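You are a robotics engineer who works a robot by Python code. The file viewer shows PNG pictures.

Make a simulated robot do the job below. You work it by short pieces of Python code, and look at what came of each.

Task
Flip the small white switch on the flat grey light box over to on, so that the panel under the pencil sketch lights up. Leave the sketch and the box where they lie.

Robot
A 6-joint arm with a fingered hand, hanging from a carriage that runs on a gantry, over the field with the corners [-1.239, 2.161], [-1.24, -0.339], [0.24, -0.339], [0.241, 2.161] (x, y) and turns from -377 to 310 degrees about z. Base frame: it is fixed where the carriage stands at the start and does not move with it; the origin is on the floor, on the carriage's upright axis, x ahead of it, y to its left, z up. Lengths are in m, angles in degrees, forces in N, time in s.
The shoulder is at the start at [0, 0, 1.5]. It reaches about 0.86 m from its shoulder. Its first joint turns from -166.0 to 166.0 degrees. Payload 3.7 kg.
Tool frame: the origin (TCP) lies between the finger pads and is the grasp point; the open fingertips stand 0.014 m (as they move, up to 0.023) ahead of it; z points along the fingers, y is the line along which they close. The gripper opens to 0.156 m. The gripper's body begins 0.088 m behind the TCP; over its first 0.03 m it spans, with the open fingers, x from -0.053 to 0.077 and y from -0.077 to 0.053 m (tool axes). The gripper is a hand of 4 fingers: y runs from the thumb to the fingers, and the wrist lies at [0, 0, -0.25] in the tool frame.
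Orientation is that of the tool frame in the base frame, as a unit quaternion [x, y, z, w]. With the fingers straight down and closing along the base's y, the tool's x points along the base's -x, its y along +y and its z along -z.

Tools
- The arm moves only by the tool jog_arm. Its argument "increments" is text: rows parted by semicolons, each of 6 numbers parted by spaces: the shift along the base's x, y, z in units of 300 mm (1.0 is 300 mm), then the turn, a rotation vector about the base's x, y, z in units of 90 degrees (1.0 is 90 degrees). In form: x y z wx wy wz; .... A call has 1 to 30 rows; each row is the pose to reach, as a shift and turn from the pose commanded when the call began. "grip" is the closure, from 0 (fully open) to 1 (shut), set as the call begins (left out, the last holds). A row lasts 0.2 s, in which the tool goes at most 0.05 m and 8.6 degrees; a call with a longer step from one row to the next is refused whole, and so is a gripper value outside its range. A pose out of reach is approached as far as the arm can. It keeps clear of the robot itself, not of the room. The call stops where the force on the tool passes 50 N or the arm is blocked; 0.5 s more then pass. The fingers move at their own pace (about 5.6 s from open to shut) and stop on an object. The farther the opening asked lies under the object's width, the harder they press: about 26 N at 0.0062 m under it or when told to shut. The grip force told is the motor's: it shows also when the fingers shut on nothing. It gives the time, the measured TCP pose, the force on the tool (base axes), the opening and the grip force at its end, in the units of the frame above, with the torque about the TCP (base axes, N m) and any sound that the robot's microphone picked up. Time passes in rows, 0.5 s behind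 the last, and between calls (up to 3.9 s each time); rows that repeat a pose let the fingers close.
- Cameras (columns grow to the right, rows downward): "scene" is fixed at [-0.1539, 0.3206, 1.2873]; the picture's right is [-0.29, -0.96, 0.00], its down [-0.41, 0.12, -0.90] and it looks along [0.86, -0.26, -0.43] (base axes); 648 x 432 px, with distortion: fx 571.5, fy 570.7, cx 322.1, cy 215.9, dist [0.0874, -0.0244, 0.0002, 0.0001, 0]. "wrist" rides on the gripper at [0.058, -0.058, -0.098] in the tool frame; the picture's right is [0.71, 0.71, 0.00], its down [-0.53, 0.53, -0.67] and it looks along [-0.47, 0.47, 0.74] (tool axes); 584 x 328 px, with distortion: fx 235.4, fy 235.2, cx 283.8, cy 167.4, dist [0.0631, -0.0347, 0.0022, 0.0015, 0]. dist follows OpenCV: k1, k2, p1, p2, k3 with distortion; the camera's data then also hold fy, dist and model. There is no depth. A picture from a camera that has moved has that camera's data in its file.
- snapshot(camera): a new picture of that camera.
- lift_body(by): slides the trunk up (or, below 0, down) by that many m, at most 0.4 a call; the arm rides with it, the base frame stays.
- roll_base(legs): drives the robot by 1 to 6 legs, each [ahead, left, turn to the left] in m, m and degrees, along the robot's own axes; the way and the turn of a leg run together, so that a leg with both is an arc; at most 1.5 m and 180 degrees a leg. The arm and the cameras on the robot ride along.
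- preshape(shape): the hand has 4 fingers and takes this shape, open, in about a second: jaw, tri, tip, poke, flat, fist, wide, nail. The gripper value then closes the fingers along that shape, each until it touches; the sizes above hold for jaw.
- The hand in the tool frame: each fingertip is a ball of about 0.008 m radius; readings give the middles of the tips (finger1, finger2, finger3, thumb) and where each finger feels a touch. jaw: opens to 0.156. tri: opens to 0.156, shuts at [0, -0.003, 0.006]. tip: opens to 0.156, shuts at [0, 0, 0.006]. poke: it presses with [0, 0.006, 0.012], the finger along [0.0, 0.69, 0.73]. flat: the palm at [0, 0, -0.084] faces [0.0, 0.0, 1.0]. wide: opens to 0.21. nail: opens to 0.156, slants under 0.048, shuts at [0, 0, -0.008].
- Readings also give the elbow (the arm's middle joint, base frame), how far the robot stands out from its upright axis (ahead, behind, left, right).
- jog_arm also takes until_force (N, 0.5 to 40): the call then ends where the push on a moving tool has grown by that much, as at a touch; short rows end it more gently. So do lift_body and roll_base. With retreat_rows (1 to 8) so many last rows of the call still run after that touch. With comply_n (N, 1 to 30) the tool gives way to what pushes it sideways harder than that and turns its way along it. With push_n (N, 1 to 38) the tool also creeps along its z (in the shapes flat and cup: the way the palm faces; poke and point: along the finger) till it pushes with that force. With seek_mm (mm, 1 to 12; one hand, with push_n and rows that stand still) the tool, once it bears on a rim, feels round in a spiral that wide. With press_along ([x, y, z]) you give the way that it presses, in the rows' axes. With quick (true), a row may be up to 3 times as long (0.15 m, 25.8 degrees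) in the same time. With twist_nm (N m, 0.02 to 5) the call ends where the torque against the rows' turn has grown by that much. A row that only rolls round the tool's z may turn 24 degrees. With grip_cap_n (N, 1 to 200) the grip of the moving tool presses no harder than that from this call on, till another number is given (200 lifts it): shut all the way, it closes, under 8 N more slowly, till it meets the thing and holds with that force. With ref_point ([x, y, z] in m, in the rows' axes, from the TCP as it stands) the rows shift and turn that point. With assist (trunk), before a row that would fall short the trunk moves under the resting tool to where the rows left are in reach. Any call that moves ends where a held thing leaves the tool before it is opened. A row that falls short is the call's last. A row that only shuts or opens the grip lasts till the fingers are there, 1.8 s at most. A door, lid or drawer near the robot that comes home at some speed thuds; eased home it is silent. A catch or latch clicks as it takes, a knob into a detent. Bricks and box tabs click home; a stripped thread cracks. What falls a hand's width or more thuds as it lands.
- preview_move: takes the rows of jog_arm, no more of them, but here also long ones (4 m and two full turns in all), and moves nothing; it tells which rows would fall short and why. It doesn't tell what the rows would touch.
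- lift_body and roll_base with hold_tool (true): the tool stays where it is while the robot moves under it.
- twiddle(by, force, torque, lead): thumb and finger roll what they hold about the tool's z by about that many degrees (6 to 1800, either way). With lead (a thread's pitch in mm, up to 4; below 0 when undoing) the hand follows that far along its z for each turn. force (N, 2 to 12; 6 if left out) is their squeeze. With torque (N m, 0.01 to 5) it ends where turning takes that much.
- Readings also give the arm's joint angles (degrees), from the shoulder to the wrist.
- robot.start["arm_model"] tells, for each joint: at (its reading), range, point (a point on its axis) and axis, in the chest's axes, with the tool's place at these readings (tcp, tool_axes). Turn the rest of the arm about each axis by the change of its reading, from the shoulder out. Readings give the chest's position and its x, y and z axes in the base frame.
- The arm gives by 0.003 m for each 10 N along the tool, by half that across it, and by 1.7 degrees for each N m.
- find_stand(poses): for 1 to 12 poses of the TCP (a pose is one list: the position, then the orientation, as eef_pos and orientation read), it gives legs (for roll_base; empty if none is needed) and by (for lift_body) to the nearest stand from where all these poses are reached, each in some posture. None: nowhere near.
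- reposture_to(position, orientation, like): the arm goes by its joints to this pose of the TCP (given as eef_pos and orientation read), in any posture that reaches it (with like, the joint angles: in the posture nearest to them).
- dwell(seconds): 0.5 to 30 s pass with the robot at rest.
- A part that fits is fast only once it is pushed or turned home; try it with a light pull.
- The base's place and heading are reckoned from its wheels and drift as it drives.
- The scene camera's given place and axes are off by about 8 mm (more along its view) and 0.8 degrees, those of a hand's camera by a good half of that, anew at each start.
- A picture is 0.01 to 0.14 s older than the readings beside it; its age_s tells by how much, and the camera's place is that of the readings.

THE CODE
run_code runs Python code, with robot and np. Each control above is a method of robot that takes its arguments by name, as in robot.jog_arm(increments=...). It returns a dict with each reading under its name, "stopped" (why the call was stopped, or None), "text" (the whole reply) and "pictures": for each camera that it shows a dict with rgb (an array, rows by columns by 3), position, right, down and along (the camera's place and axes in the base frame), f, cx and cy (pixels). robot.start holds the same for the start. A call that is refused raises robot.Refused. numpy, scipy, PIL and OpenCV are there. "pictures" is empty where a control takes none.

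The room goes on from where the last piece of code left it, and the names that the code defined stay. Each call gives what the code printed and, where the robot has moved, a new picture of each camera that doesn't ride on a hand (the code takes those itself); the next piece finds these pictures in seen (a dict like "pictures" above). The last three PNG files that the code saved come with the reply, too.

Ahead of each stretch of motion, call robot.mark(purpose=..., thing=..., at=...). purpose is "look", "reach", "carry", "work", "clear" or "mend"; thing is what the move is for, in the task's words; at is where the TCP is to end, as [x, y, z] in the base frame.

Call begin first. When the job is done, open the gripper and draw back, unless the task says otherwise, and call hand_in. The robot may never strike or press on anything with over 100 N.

Request:
begin()

```text
The code runs in /workdir/runs/start0.
time_s: 0.0
eef_pos: [0.5012, -0.0036, 1.0866]
orientation: [0.0, 1.0, 0.0, 0.0]
wrist_force: [0.6, -0.9, 0.0]
moment: [-0.01, 0.0, 0.03]
width: 0.156
grip_force: 0.2
shape: jaw
fingertips: [[0.0857, -0.0001, 0.0058], [-0.0001, 0.0864, 0.0061], [-0.0859, 0.0009, 0.0058], [-0.0005, -0.0859, 0.006]]
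joint angles: [0.4, 39.9, 0.0, 73.9, 0.0, -113.8, -90.4]
elbow: [0.2413, -0.0039, 1.2634]
trunk travel left (down, up): [-0.567, 0.112]
robot x, y, heading: [0.0016, -0.0006, -0.0]
stands out: [0.596, 0.094, 0.094, 0.098]
chest position: [0.0001, 0.0002, 1.5003]
chest axes: [[1.0, 0.0, 0.0], [0.0, 1.0, 0.0], [0.0, 0.0, 1.0]]
at 0 s; pictures: scene
```

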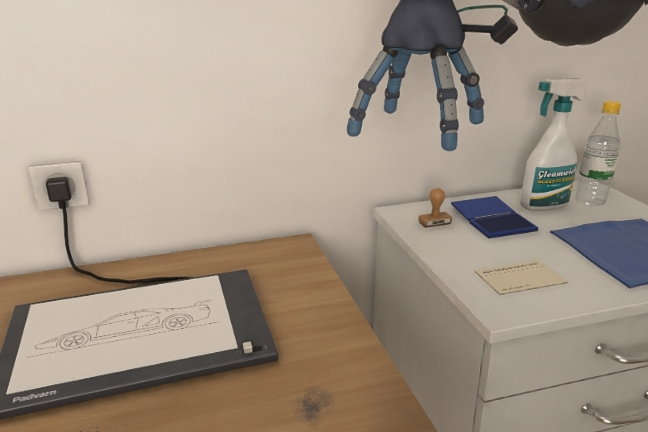

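```python
from PIL import Image
import cv2
print(robot.start.keys())
for k,v in robot.start.items():
    if k not in('pictures',): print(k, v)
s=robot.snapshot(camera='scene'); w=robot.snapshot(camera='wrist')
P=s['pictures']['scene']; W=w['pictures']['wrist']
print({k:v for k,v in P.items() if k!='rgb'})
print({k:v for k,v in W.items() if k!='rgb'})
Image.fromarray(P['rgb']).resize((1296,864),Image.LANCZOS).save('scene.png')
Image.fromarray(P['rgb'][315:385,210:300]).resize((1080,840),Image.BICUBIC).save('crop.png')
Image.fromarray(W['rgb']).resize((1168,656),Image.LANCZOS).save('wrist.png')
```

```text
dict_keys(['stopped', 'text', 'time_s', 'eef_pos', 'orientation', 'wrist_force', 'moment', 'width', 'grip_force', 'shape', 'fingertips', 'joint angles', 'elbow', 'trunk travel left (down, up)', 'robot x, y, heading', 'stands out', 'chest position', 'chest axes', 'pictures', 'arm_model'])
stopped None
text time_s: 0.0
eef_pos: [0.5012, -0.0036, 1.0866]
orientation: [0.0, 1.0, 0.0, 0.0]
wrist_force: [0.6, -0.9, 0.0]
moment: [-0.01, 0.0, 0.03]
width: 0.156
grip_force: 0.2
shape: jaw
fingertips: [[0.0857, -0.0001, 0.0058], [-0.0001, 0.0864, 0.0061], [-0.0859, 0.0009, 0.0058], [-0.0005, -0.0859, 0.006]]
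joint angles: [0.4, 39.9, 0.0, 73.9, 0.0, -113.8, -90.4]
elbow: [0.2413, -0.0039, 1.2634]
trunk travel left (down, up): [-0.567, 0.112]
robot x, y, heading: [0.0016, -0.0006, -0.0]
stands out: [0.596, 0.094, 0.094, 0.098]
chest position: [0.0001, 0.0002, 1.5003]
chest axes: [[1.0, 0.0, 0.0], [0.0, 1.0, 0.0], [0.0, 0.0, 1.0]]
time_s 0.0
eef_pos [0.5012, -0.0036, 1.0866]
orientation [0.0, 1.0, 0.0, 0.0]
wrist_force [0.6, -0.9, 0.0]
moment [-0.01, 0.0, 0.03]
width 0.156
grip_force 0.2
shape jaw
fingertips [[0.0857, -0.0001, 0.0058], [-0.0001, 0.0864, 0.0061], [-0.0859, 0.0009, 0.0058], [-0.0005, -0.0859, 0.006]]
joint angles [0.4, 39.9, 0.0, 73.9, 0.0, -113.8, -90.4]
elbow [0.2413, -0.0039, 1.2634]
trunk travel left (down, up) [-0.567, 0.112]
robot x, y, heading [0.0016, -0.0006, -0.0]
stands out [0.596, 0.094, 0.094, 0.098]
chest position [0.0001, 0.0002, 1.5003]
chest axes [[1.0, 0.0, 0.0], [0.0, 1.0, 0.0], [0.0, 0.0, 1.0]]
arm_model {'at': [0.4, 39.89, 0.0, 73.95, 0.0, -113.84, -90.41], 'range': [[-164.0, 164.0], [-66.0, 124.0], [0.0, 0.0], [2.0, 147.0], [-84.0, 84.0], [-115.0, 115.0], [-172.0, 172.0]], 'point': [[0.0, 0.0, 0.0984], [0.0, 0.0, 0.0], [0.0653, -0.0005, -0.0781], [0.2446, -0.0017, -0.2379], [0.4348, -0.003, -0.1922], [0.5017, -0.0035, -0.1627], [0.5017, -0.0035, -0.2327]], 'axis': [[0.0, 0.0, -1.0], [-0.007, -1.0, 0.0], [0.0, 0.0, 0.0], [-0.007, -1.0, 0.0], [0.4041, -0.0028, -0.9147], [-0.007, -1.0, 0.0], [0.0, 0.0, -1.0]], 'slides': [False, False, False, False, False, False, False], 'tcp': [0.5017, -0.0035, -0.413], 'tool_axes': [[-1.0, -0.0001, 0.0], [-0.0001, 1.0, 0.0], [0.0, 0.0, -1.0]]}
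{'position': array([-0.1539,  0.3206,  1.2873]), 'right': array([-0.289 , -0.9573,  0.    ]), 'down': array([-0.4136,  0.1249, -0.9019]), 'along': array([ 0.8634, -0.2607, -0.432 ]), 'f': 571.5, 'cx': 322.1, 'cy': 215.9, 'fy': 570.7, 'dist': array([ 0.0874, -0.0244,  0.0002,  0.0001,  0.    ]), 'model': 'radial', 'age_s': 0.021}
{'position': array([ 0.4427, -0.0626,  1.1871]), 'right': array([-7.076e-01,  7.067e-01, -7.000e-04]), 'down': array([0.5251, 0.5264, 0.6687]), 'along': array([ 0.4729,  0.4728, -0.7435]), 'f': 235.4, 'cx': 283.8, 'cy': 167.4, 'fy': 235.2, 'dist': array([ 0.0631, -0.0347,  0.0022,  0.0015,  0.    ]), 'model': 'radial', 'age_s': 0.019}
at 0 s; pictures: scene.png, crop.png, wrist.png
```

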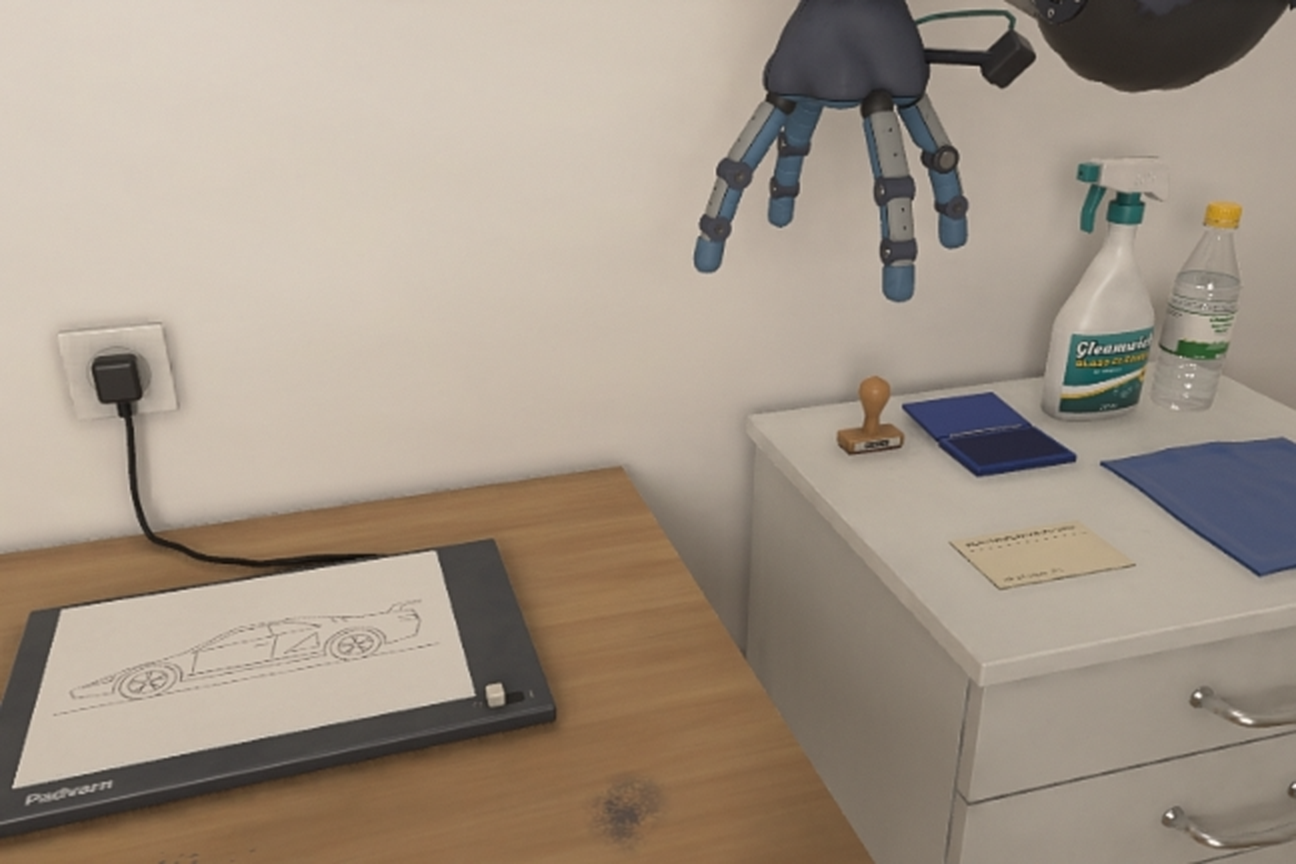

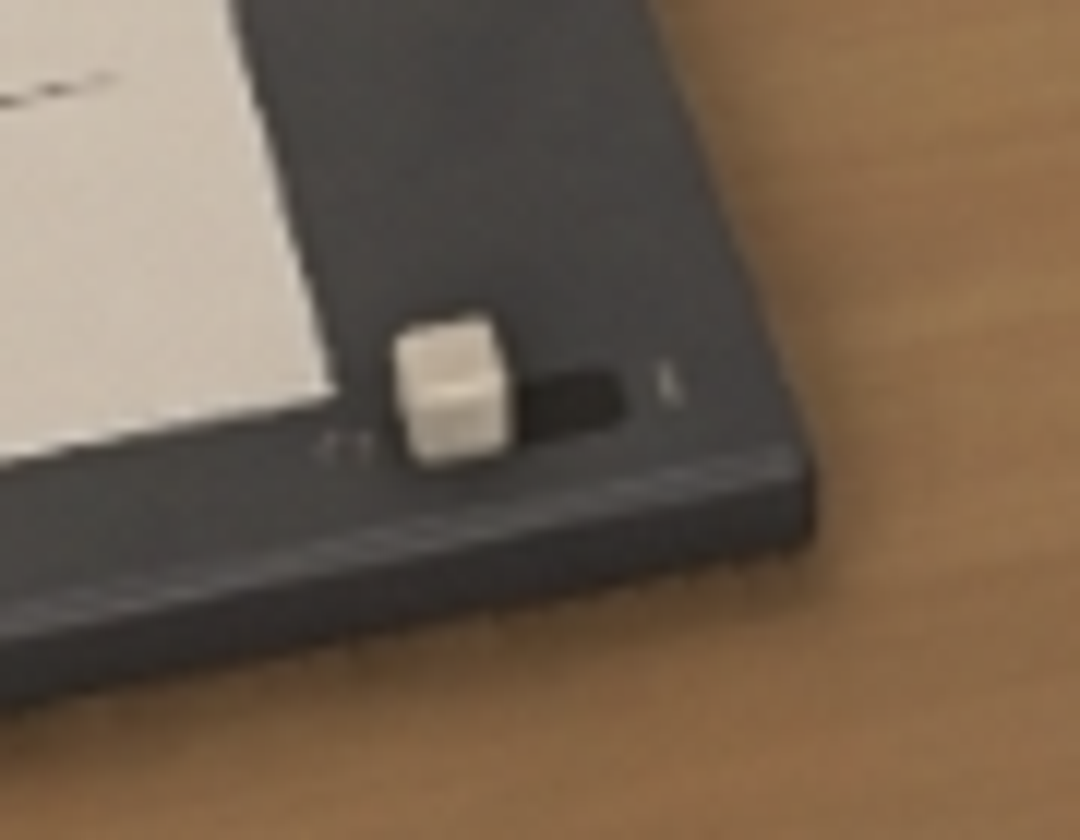

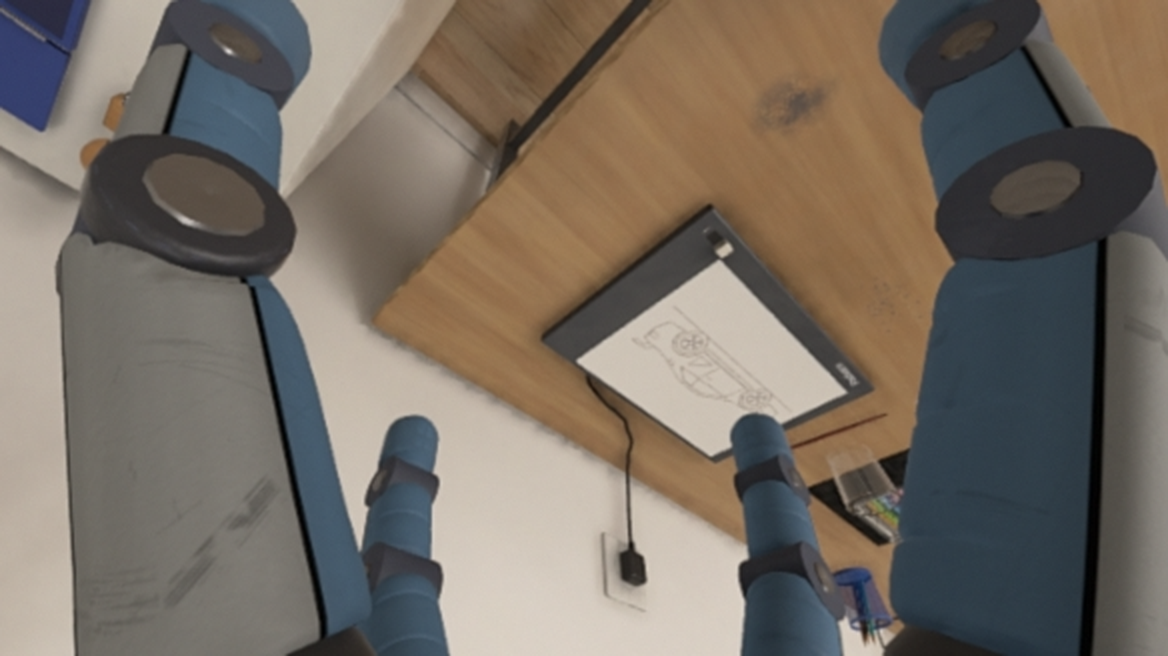

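```python
def avg(cam,n=6):
    ps=[robot.snapshot(camera=cam)['pictures'][cam] for _ in range(n)]
    p=dict(ps[0]); p['rgb']=np.mean([q['rgb'].astype(float) for q in ps],0).round().astype(np.uint8); return p
def K(p): return np.array([[p['f'],0,p['cx']],[0,p['fy'],p['cy']],[0,0,1.]])
def Rm(p): return np.array([p['right'],p['down'],p['along']]).T
def ray(p,uv):
    n=cv2.undistortPoints(np.array([[uv]],float),K(p),np.array(p['dist']))[0,0]
    d=Rm(p)@np.array([n[0],n[1],1]); return np.array(p['position']),d/np.linalg.norm(d)
def proj(p,X):
    X=np.atleast_2d(np.array(X,float)); Xc=(X-p['position'])@np.linalg.inv(Rm(p)).T
    return cv2.projectPoints(Xc,np.zeros(3),np.zeros(3),K(p),np.array(p['dist']))[0][:,0]
def tri(obs):
    A=np.zeros((3,3));b=np.zeros(3)
    rs=[ray(p,uv) for p,uv in obs]
    for o,d in rs:
        M=np.eye(3)-np.outer(d,d);A+=M;b+=M@o
    X=np.linalg.solve(A,b); return X,[round(float(np.linalg.norm(np.cross(X-o,d))),4) for o,d in rs]
def onz(p,uv,z):
    o,d=ray(p,uv); return o+d*(z-o[2])/d[2]
from PIL import ImageDraw
def crop(p,x0,y0,x1,y1,s,name,step=10,pts=None,gain=1):
    im=Image.fromarray(np.clip(p['rgb'][y0:y1,x0:x1]*float(gain),0,255).astype(np.uint8)).resize(((x1-x0)*s,(y1-y0)*s),Image.BICUBIC)
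    d=ImageDraw.Draw(im)
    for x in range(-(-x0//step)*step,x1,step):
        X=(x-x0+.5)*s; d.line([X,0,X,8],fill='red'); d.text((X+2,8),str(x),fill='red')
        for y in range(-(-y0//step)*step,y1,step):
            Y=(y-y0+.5)*s; d.ellipse([X-1,Y-1,X+1,Y+1],fill='red')
    for y in range(-(-y0//step)*step,y1,step):
        Y=(y-y0+.5)*s; d.line([0,Y,8,Y],fill='red'); d.text((10,Y-4),str(y),fill='red')
    if pts is not None:
        for u,v in pts:
            X=(u-x0+.5)*s;Y=(v-y0+.5)*s; d.ellipse([X-3,Y-3,X+3,Y+3],outline='lime')
    im.save(name)
P0=avg('scene');W0=avg('wrist')
crop(W0,260,90,450,240,6,'w.png')
crop(P0,190,255,300,375,8,'s.png')
crop(W0,335,95,385,145,18,'w2.png',5)
```

```text
at 0 s; pictures: w.png, s.png, w2.png
```

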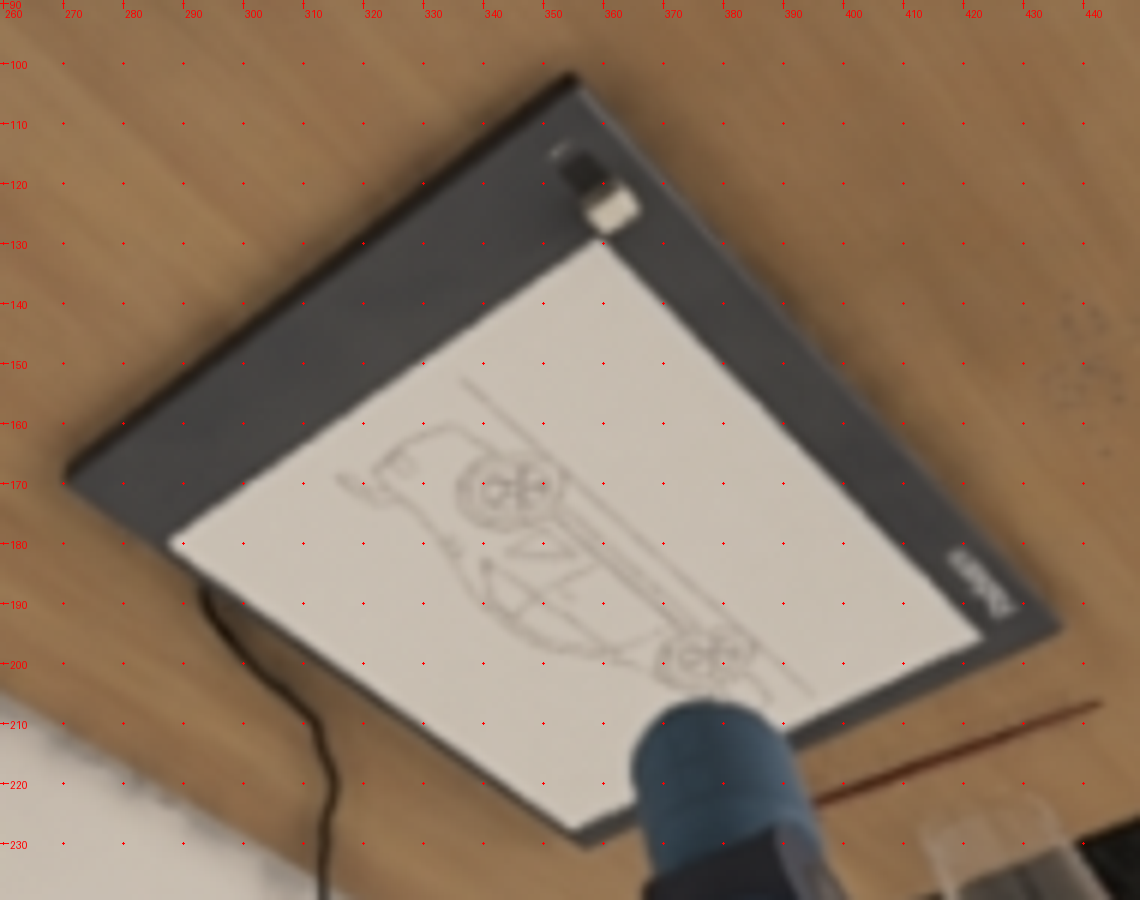

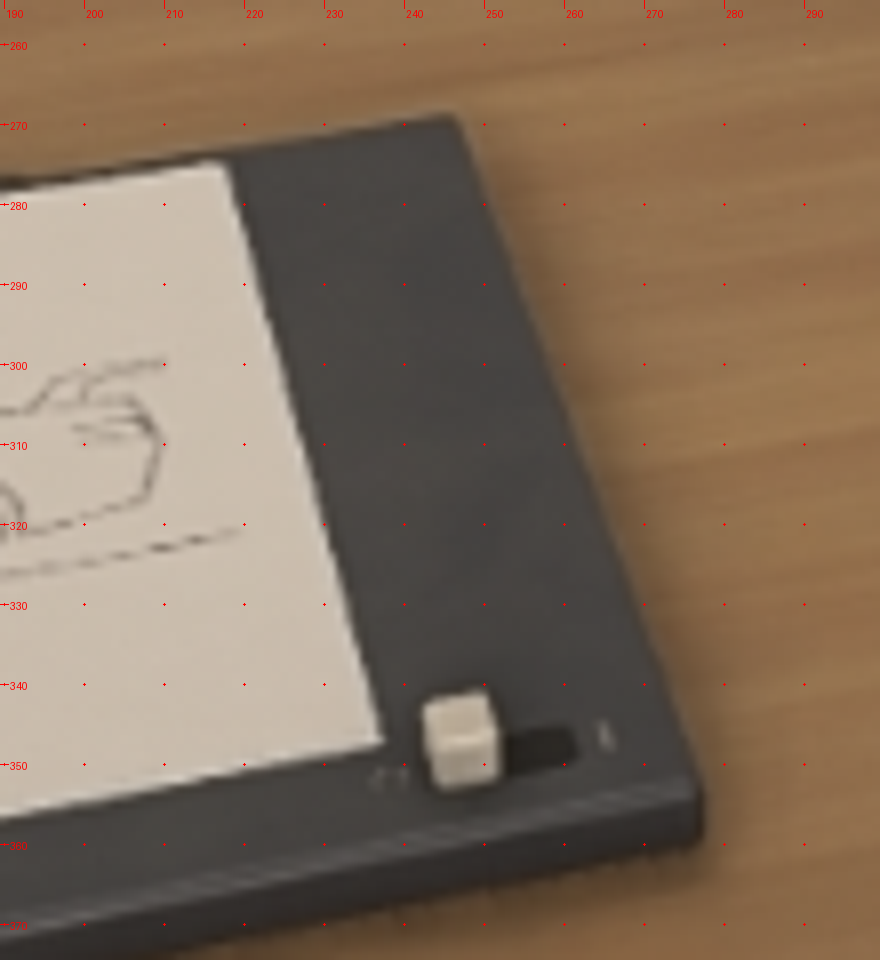

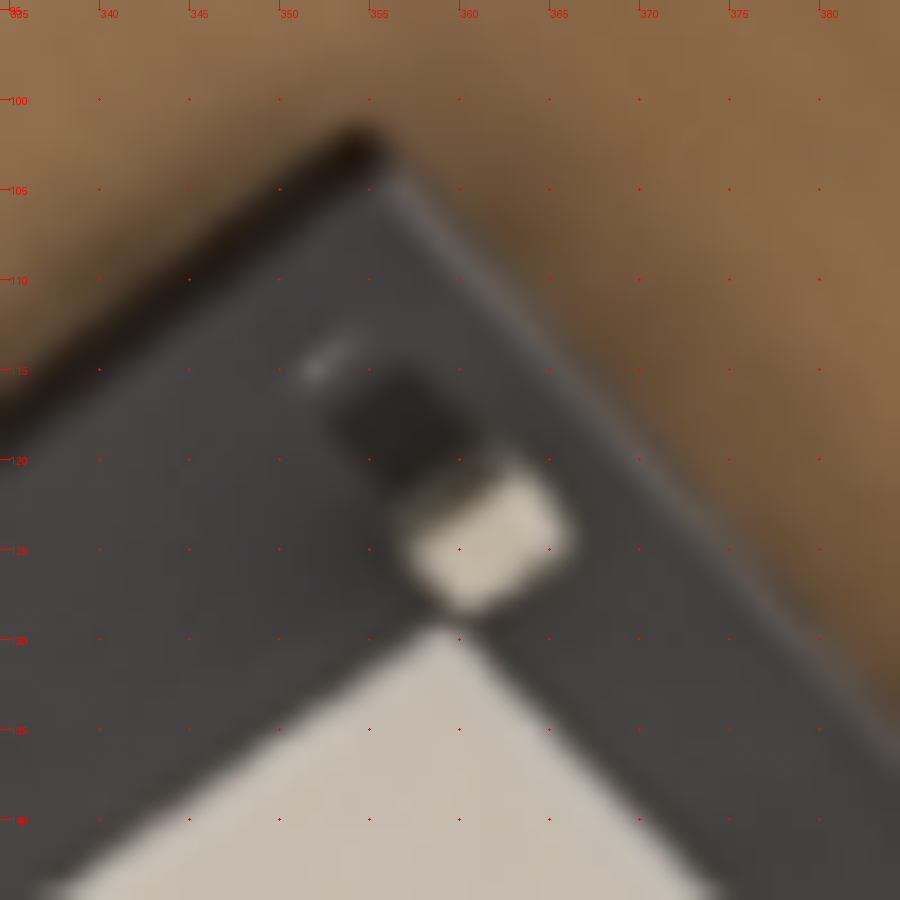

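```python
crop(P0,0,285,110,425,7,'s.png')
pairs={'paperFR':((237.5,347.5),(359.5,128.7)),'paperBR':((217.8,274.3),(287,179.8)),'paperFL':((6,393.5),(423.7,195.6)),'paperBL':((30,304.5),(355,228)),
'knobtop':((246.7,344),(361.7,124.5)),'boxFR':((277,353),(356,103.7)),'boxBR':((246.5,268.7),(270,170)),'I':((265,346.5),(352.8,114.3)),'deskBR':((311,233),(186,161))}
X0={}
for k,(a,b) in pairs.items():
    X0[k],e=tri([(P0,a),(W0,b)]);print(k,X0[k].round(4),e)
for a,b in [('paperFR','paperBR'),('paperFR','paperFL'),('paperFL','paperBL'),('paperBR','paperBL')]: print(a,b,np.linalg.norm(X0[a]-X0[b]))
from scipy.spatial.transform import Rotation as Rot
r=robot.start
tips=np.array(r['eef_pos'])+Rot.from_quat(r['orientation']).apply(r['fingertips'])
crop(P0,330,60,500,165,6,'t.png',pts=proj(P0,tips))
crop(W0,150,180,430,260,4,'t2.png',pts=proj(W0,tips))
```

```text
paperFR [0.5234 0.2455 0.7555] [0.0015, 0.0015]
paperBR [0.7403 0.2466 0.7538] [0.0028, 0.0028]
paperFL [0.5198 0.5411 0.7591] [0.0026, 0.0026]
paperBL [0.7351 0.5448 0.7567] [0.0042, 0.0042]
knobtop [0.513  0.2329 0.7662] [0.001, 0.001]
boxFR [0.4969 0.1928 0.7531] [0.0012, 0.0012]
boxBR [0.7483 0.1938 0.7513] [0.0025, 0.0025]
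I [0.5141 0.2068 0.7551] [0.0013, 0.0013]
deskBR [0.8852 0.0342 0.7338] [0.0037, 0.0037]
paperFR paperBR 0.2169631858703334
paperFR paperFL 0.2956591859548614
paperFL paperBL 0.21528865255317892
paperBR paperBL 0.29826588745853483
at 0 s; pictures: s.png, t.png, t2.png
```

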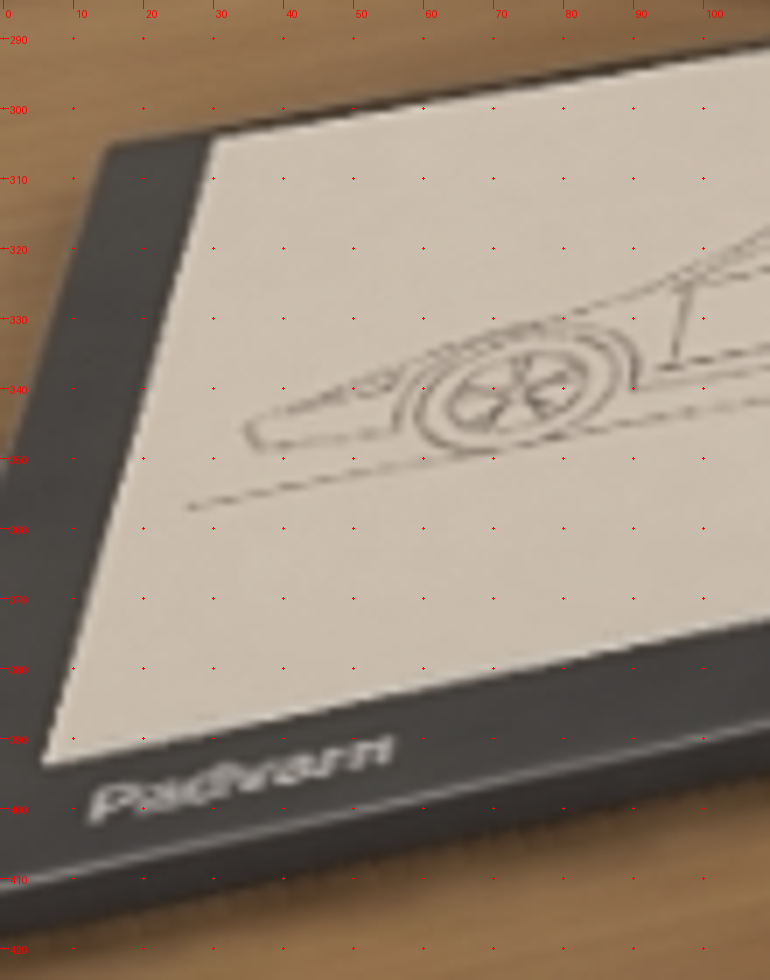

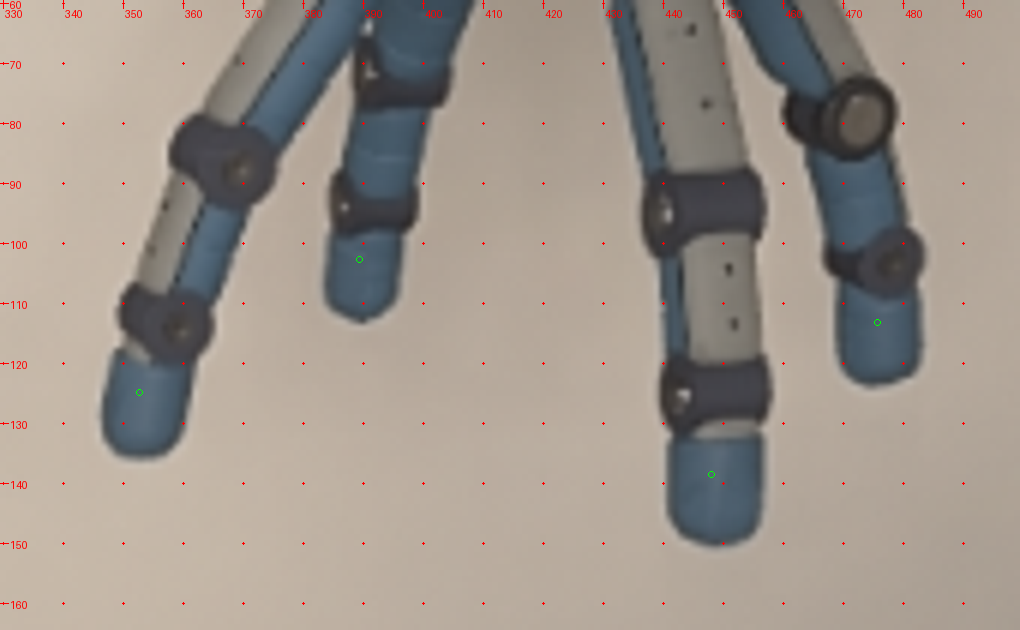

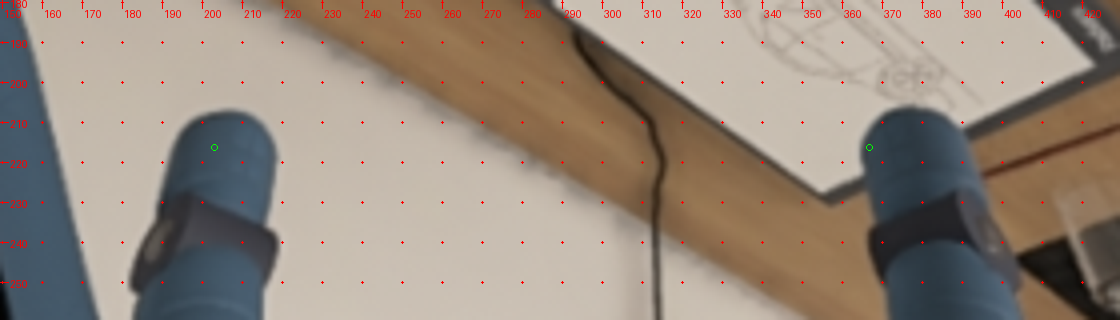

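```python
R0=robot.start
robot.mark(purpose='reach',thing='small white switch on the light box',at=[0.513,0.255,0.77])
r1=robot.preshape(shape='poke'); print(r1['text'])
P1=avg('scene');W1=avg('wrist')
tips=np.array(r1['eef_pos'])+Rot.from_quat(r1['orientation']).apply(r1['fingertips'])
crop(P1,330,0,530,165,5,'t.png',pts=proj(P1,tips))
crop(W1,0,0,584,328,2,'t2.png',50,pts=proj(W1,tips))
def rows(L): return '; '.join(' '.join(f'{v:.5f}' for v in list(np.array(a)/0.3)+list(np.array(b)/90)) for a,b in L)
for ang in (-180,180,-90,-135):
    print(ang,robot.preview_move(increments=rows([(np.array([0.012,0.26,-0.31])*t,[0,0,ang*t]) for t in (0.25,.5,.75,1)]))['text'])
```

```text
time_s: 1.6
eef_pos: [0.5012, -0.0036, 1.0867]
orientation: [0.0, 1.0, 0.0, 0.0]
wrist_force: [0.0, -0.3, 0.2]
moment: [-0.02, 0.0, 0.05]
width: 0.0001
grip_force: 0.0
shape: poke
fingertips: [[0.021, -0.0001, -0.0313], [0.0001, 0.0223, -0.029], [-0.021, -0.0003, -0.031], [-0.0009, 0.0028, 0.0044]]
joint angles: [0.4, 39.9, 0.0, 74.0, 0.0, -113.8, -90.4]
elbow: [0.2413, -0.0039, 1.2634]
trunk travel left (down, up): [-0.567, 0.112]
robot x, y, heading: [0.0016, -0.0006, -0.0]
stands out: [0.584, 0.094, 0.094, 0.094]
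chest position: [0.0001, 0.0002, 1.5003]
chest axes: [[1.0, 0.0, 0.0], [0.0, 1.0, 0.0], [0.0, 0.0, 1.0]]
-180 would fall short: row 3, 4 (row 3: the arm is stretched; short by 0.103 m and 46.0 degrees; the last pose is in reach with the trunk moved by -0.3 m; with assist the robot looks for a place from which the rows are in reach)
fingertips at the last pose, as now bent (base frame): [[0.535, 0.257, 0.808], [0.514, 0.235, 0.806], [0.492, 0.257, 0.808], [0.514, 0.254, 0.773]]
180 would fall short: row 2, 3, 4 (row 2: the arm is stretched; short by 0.005 m and 2.0 degrees; the last pose is in reach with the trunk moved by -0.3 m; with assist the robot looks for a place from which the rows are in reach)
fingertips at the last pose, as now bent (base frame): [[0.535, 0.257, 0.808], [0.514, 0.235, 0.806], [0.492, 0.257, 0.808], [0.514, 0.254, 0.773]]
-90 would fall short: row 2, 3, 4 (row 2: the arm is stretched; short by 0.005 m and 1.0 degrees; the last pose is in reach with the trunk moved by -0.3 m; with assist the robot looks for a place from which the rows are in reach)
fingertips at the last pose, as now bent (base frame): [[0.514, 0.278, 0.808], [0.536, 0.257, 0.806], [0.514, 0.235, 0.808], [0.517, 0.257, 0.773]]
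-135 would fall short: row 2, 3, 4 (row 2: the arm is stretched; short by 0.005 m and 1.0 degrees; the last pose is in reach with the trunk moved by -0.3 m; with assist the robot looks for a place from which the rows are in reach)
fingertips at the last pose, as now bent (base frame): [[0.529, 0.271, 0.808], [0.529, 0.241, 0.806], [0.498, 0.241, 0.808], [0.516, 0.254, 0.773]]
at 2 s; pictures: scene, t.png, t2.png
```

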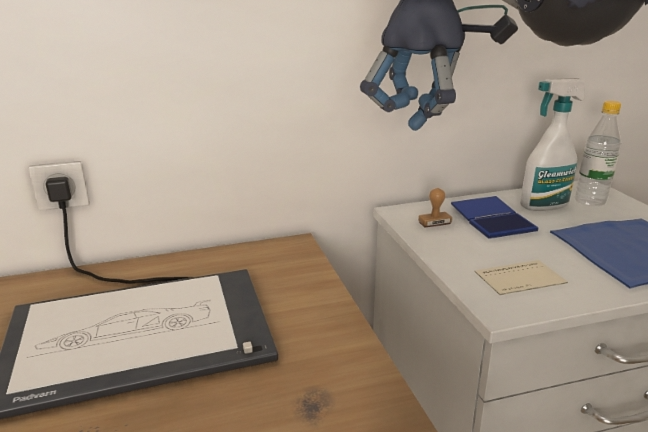

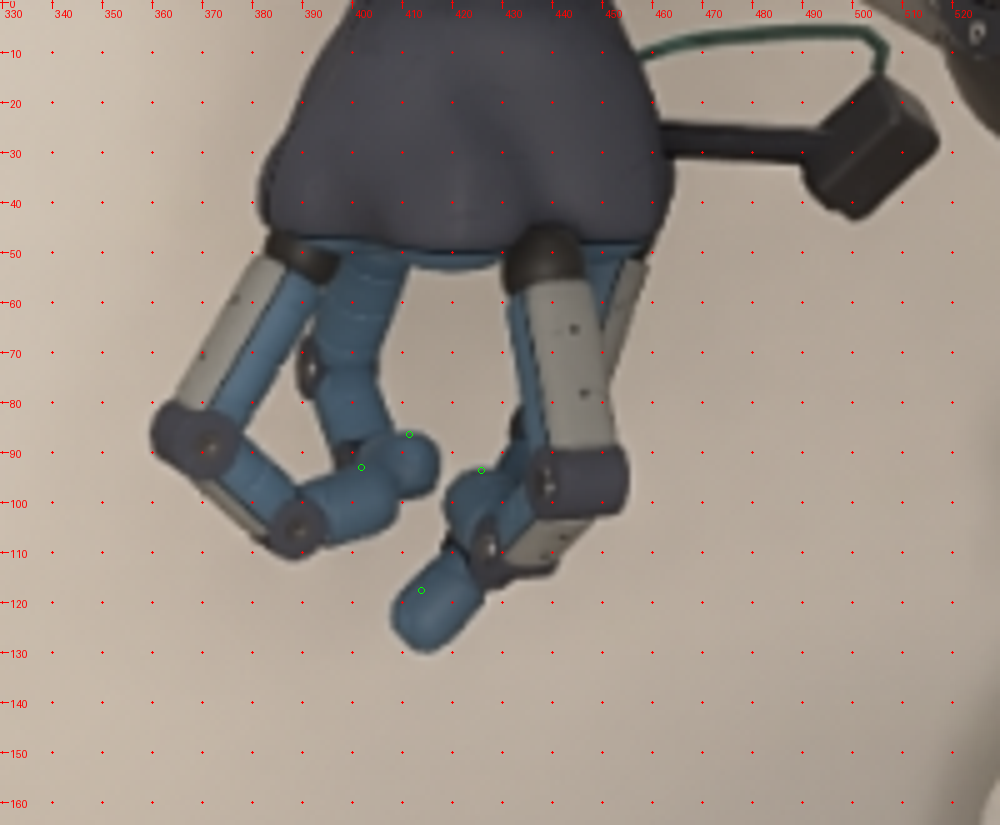

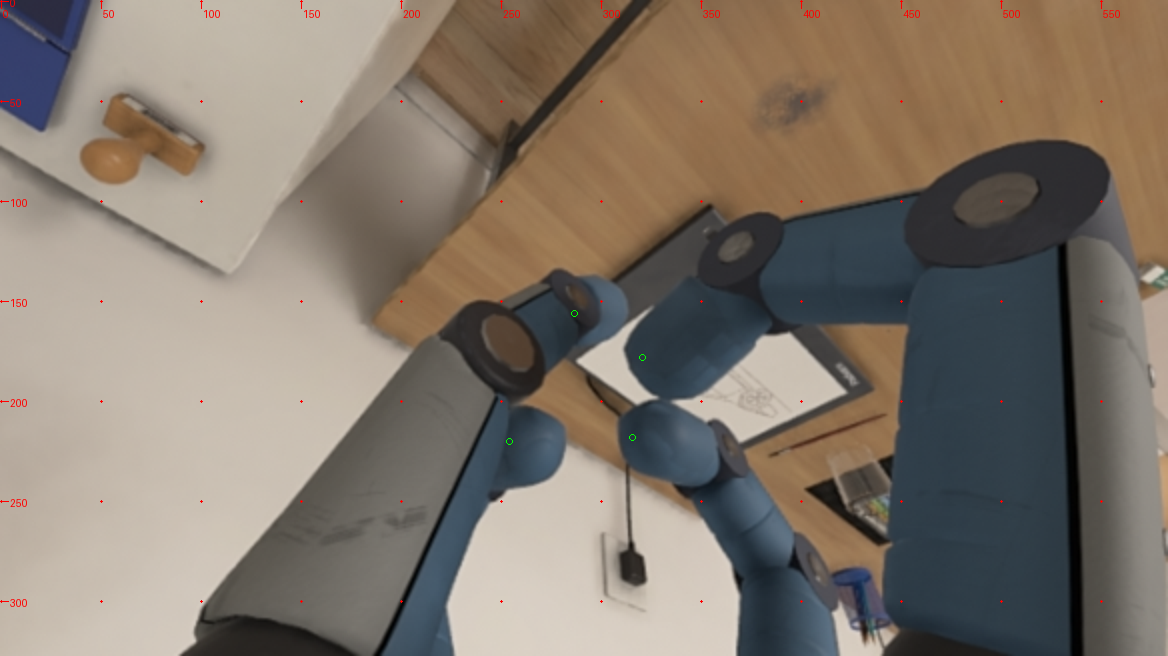

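```python
def prof(n,e=3):
    v=np.array([min(1,(i+1)/(e+.5),(n-i)/(e+.5)) for i in range(n)]); return np.cumsum(v)/v.sum()
d=np.array([0.511,0.258,1.0867])-np.array(r1['eef_pos'])
L1=[(d*t,[0,0,-135*t]) for t in prof(19)]
print(np.diff(prof(19)).max()*135)
print(robot.preview_move(increments=rows(L1))['text'])
for dz in (-0.02,-0.04,-0.06,0.05,0.1):
    print(dz,robot.preview_move(increments=rows(L1+[(d+[0,0,dz],[0,0,-135])]))['text'])
print('cabinet corner',tri([(P1,(374,207)),(W1,(114,136))]))
```

```text
8.217391304347839
every row is in reach
fingertips at the last pose, as now bent (base frame): [[0.526, 0.273, 1.118], [0.527, 0.243, 1.116], [0.496, 0.243, 1.118], [0.514, 0.256, 1.083]]
-0.02 every row is in reach
fingertips at the last pose, as now bent (base frame): [[0.526, 0.273, 1.098], [0.527, 0.243, 1.096], [0.496, 0.243, 1.098], [0.514, 0.256, 1.063]]
-0.04 every row is in reach
fingertips at the last pose, as now bent (base frame): [[0.526, 0.273, 1.078], [0.527, 0.243, 1.076], [0.496, 0.243, 1.078], [0.514, 0.256, 1.043]]
-0.06 would fall short: row 20 (row 20: the arm is stretched; short by 0.011 m and 0.0 degrees; the last pose is in reach with the trunk moved by -0.05 m; with assist the robot looks for a place from which the rows are in reach)
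fingertips at the last pose, as now bent (base frame): [[0.526, 0.273, 1.058], [0.527, 0.243, 1.056], [0.496, 0.243, 1.058], [0.514, 0.256, 1.023]]
0.05 every row is in reach
fingertips at the last pose, as now bent (base frame): [[0.526, 0.273, 1.168], [0.527, 0.243, 1.166], [0.496, 0.243, 1.168], [0.514, 0.256, 1.133]]
0.1 every row is in reach
fingertips at the last pose, as now bent (base frame): [[0.526, 0.273, 1.218], [0.527, 0.243, 1.216], [0.496, 0.243, 1.218], [0.514, 0.256, 1.183]]
cabinet corner (array([ 0.89555882, -0.11238547,  0.76890102]), [0.002, 0.002])
at 2 s; pictures: scene
```

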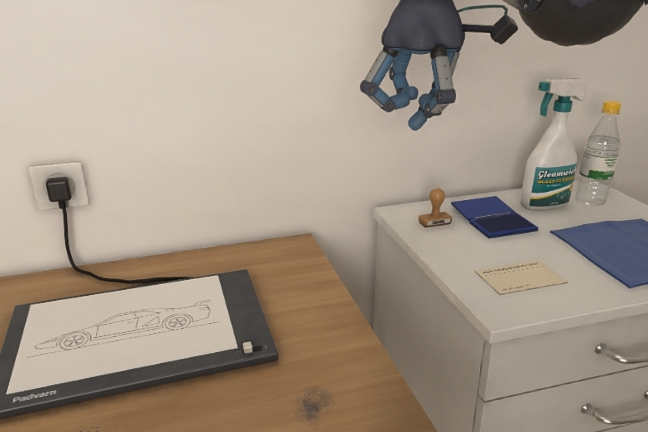

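```python
robot.mark(purpose='reach',thing='small white switch on the light box',at=[0.511,0.258,0.807])
r2=robot.jog_arm(increments=rows(L1)); print(r2['text'])
P2=avg('scene');W2=avg('wrist')
assert r2['stopped'] is None
r3=robot.lift_body(by=-0.28); print(r3['text'])
P3=avg('scene');W3=avg('wrist')
def T(r): return np.array(r['eef_pos'])+Rot.from_quat(r['orientation']).apply(r['fingertips'])
crop(W2,0,0,584,328,2,'w2.png',50,pts=proj(W2,list(X0.values())))
crop(W3,0,0,584,328,2,'w3.png',50,pts=proj(W3,[X0[k] for k in('knobtop','paperFR','boxFR','I')]))
crop(P3,170,255,300,375,8,'s.png',pts=proj(P3,T(r3)))
```

```text
time_s: 5.8
eef_pos: [0.5099, 0.258, 1.088]
orientation: [0.924, 0.383, -0.001, 0.001]
wrist_force: [0.9, 0.2, -0.3]
moment: [0.01, -0.03, 0.02]
width: 0.0001
grip_force: 0.1
shape: poke
fingertips: [[0.0228, -0.0003, -0.0311], [-0.0003, 0.0243, -0.032], [-0.0232, 0.0003, -0.0315], [0.0001, 0.0002, 0.0062]]
joint angles: [-26.7, 57.5, 0.0, 37.9, -1.1, -95.5, 72.8]
elbow: [0.2735, 0.1377, 1.3486]
joints allow a turn about the tool's z of: [100.0, -250.0]
trunk travel left (down, up): [-0.567, 0.112]
robot x, y, heading: [0.0016, -0.0006, -0.0]
stands out: [0.577, 0.094, 0.372, 0.094]
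chest position: [0.0001, 0.0002, 1.5003]
chest axes: [[1.0, 0.0, 0.0], [0.0, 1.0, 0.0001], [0.0, -0.0001, 1.0]]
time_s: 9.8
eef_pos: [0.5114, 0.2575, 0.8079]
orientation: [0.923, 0.384, -0.001, 0.001]
wrist_force: [0.3, 0.2, 0.9]
moment: [0.04, 0.03, -0.01]
width: 0.0001
grip_force: 0.0
shape: poke
fingertips: [[0.0228, -0.0003, -0.0311], [-0.0003, 0.0243, -0.032], [-0.0232, 0.0003, -0.0315], [0.0001, 0.0002, 0.0062]]
joint angles: [-26.7, 57.5, 0.0, 38.1, -0.8, -95.6, 72.4]
elbow: [0.2711, 0.1393, 1.068]
trunk travel left (down, up): [-0.287, 0.392]
robot x, y, heading: [0.0016, -0.0006, -0.0]
stands out: [0.578, 0.094, 0.371, 0.094]
chest position: [-0.0006, 0.0006, 1.2206]
chest axes: [[1.0, 0.0, -0.0001], [0.0, 1.0, 0.0], [0.0001, 0.0, 1.0]]
at 10 s; pictures: scene, w2.png, w3.png, s.png
```

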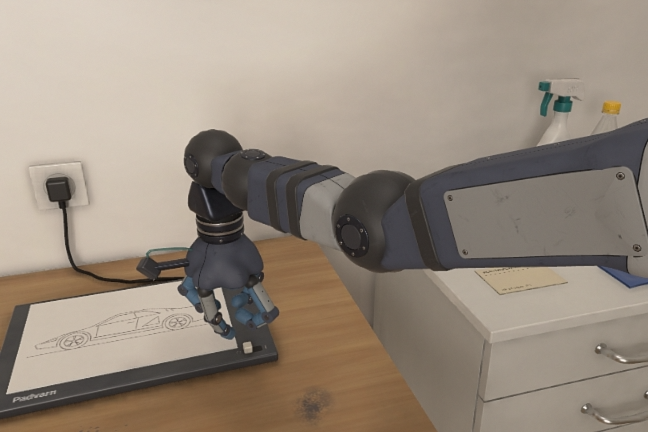

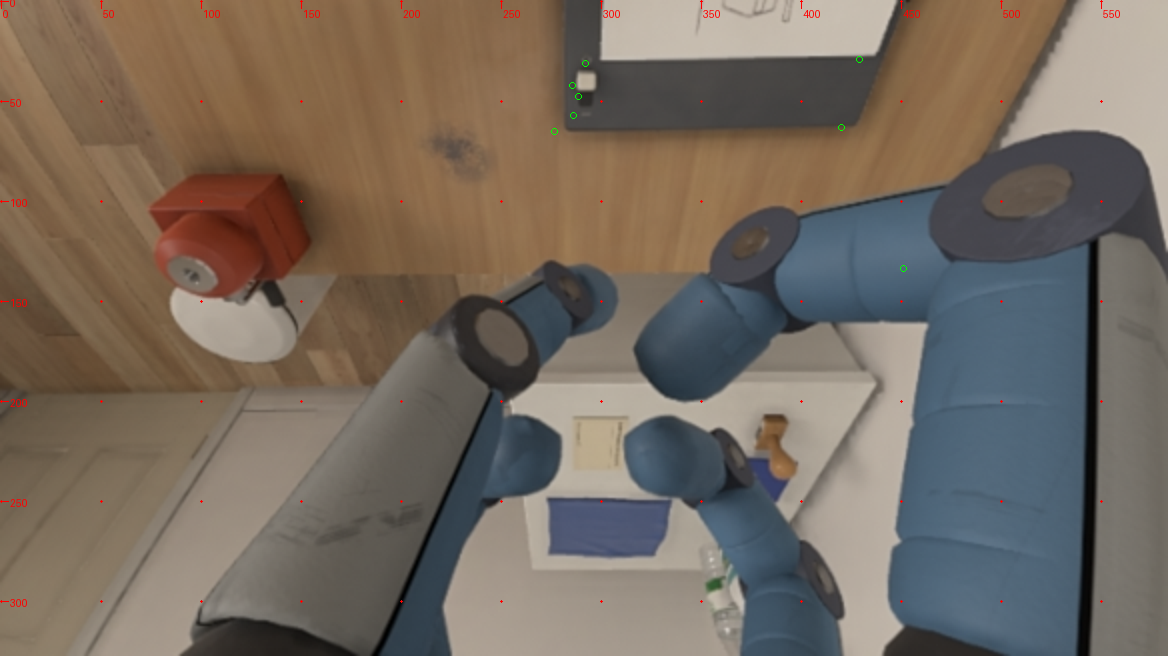

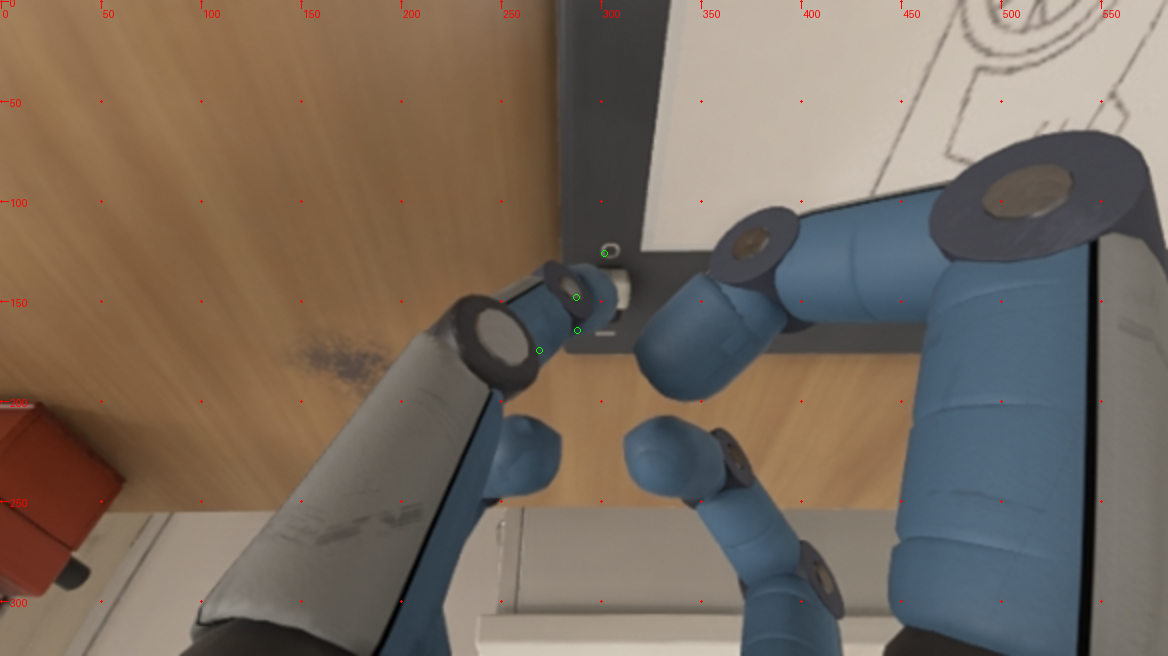

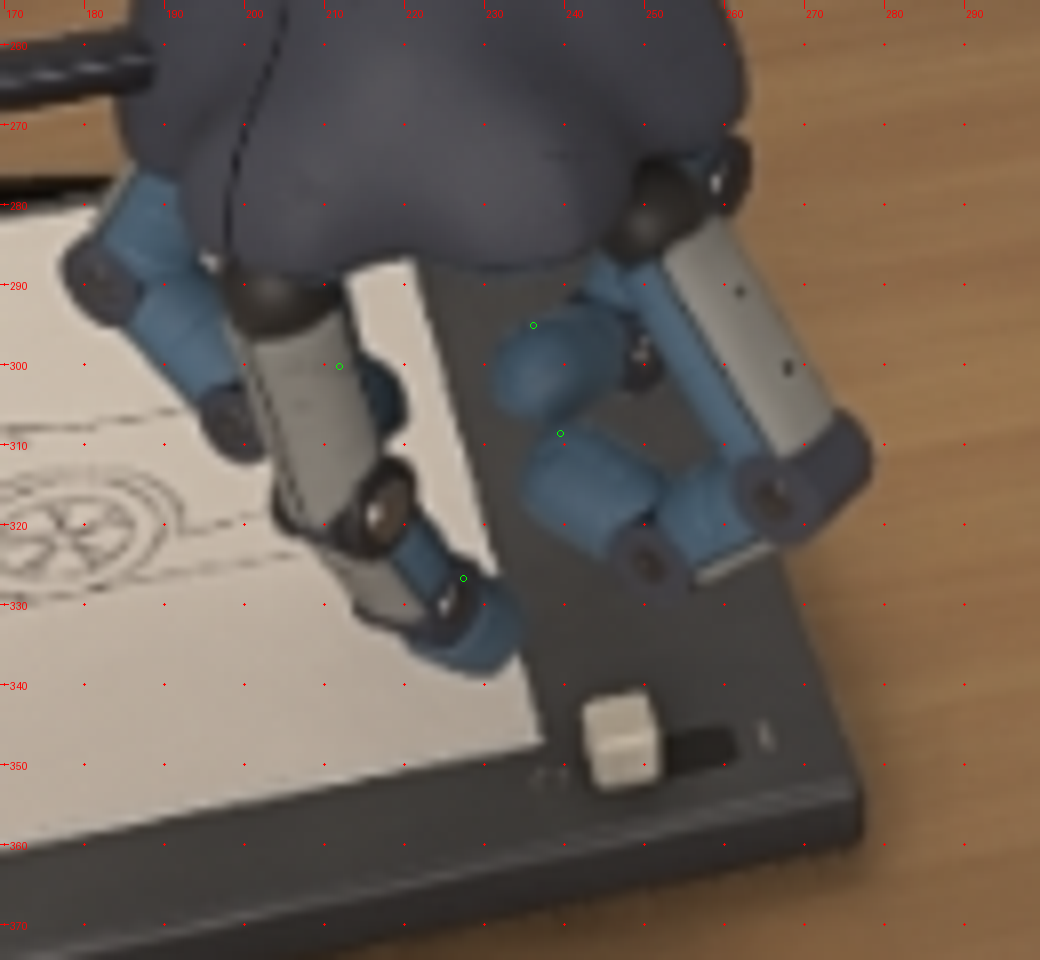

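```python
crop(W2,270,15,450,75,7,'w2.png',10)
crop(W3,260,105,345,190,12,'w3.png',5)
crop(W3,230,120,400,260,6,'w4.png',10)
```

```text
at 10 s; pictures: w2.png, w3.png, w4.png
```

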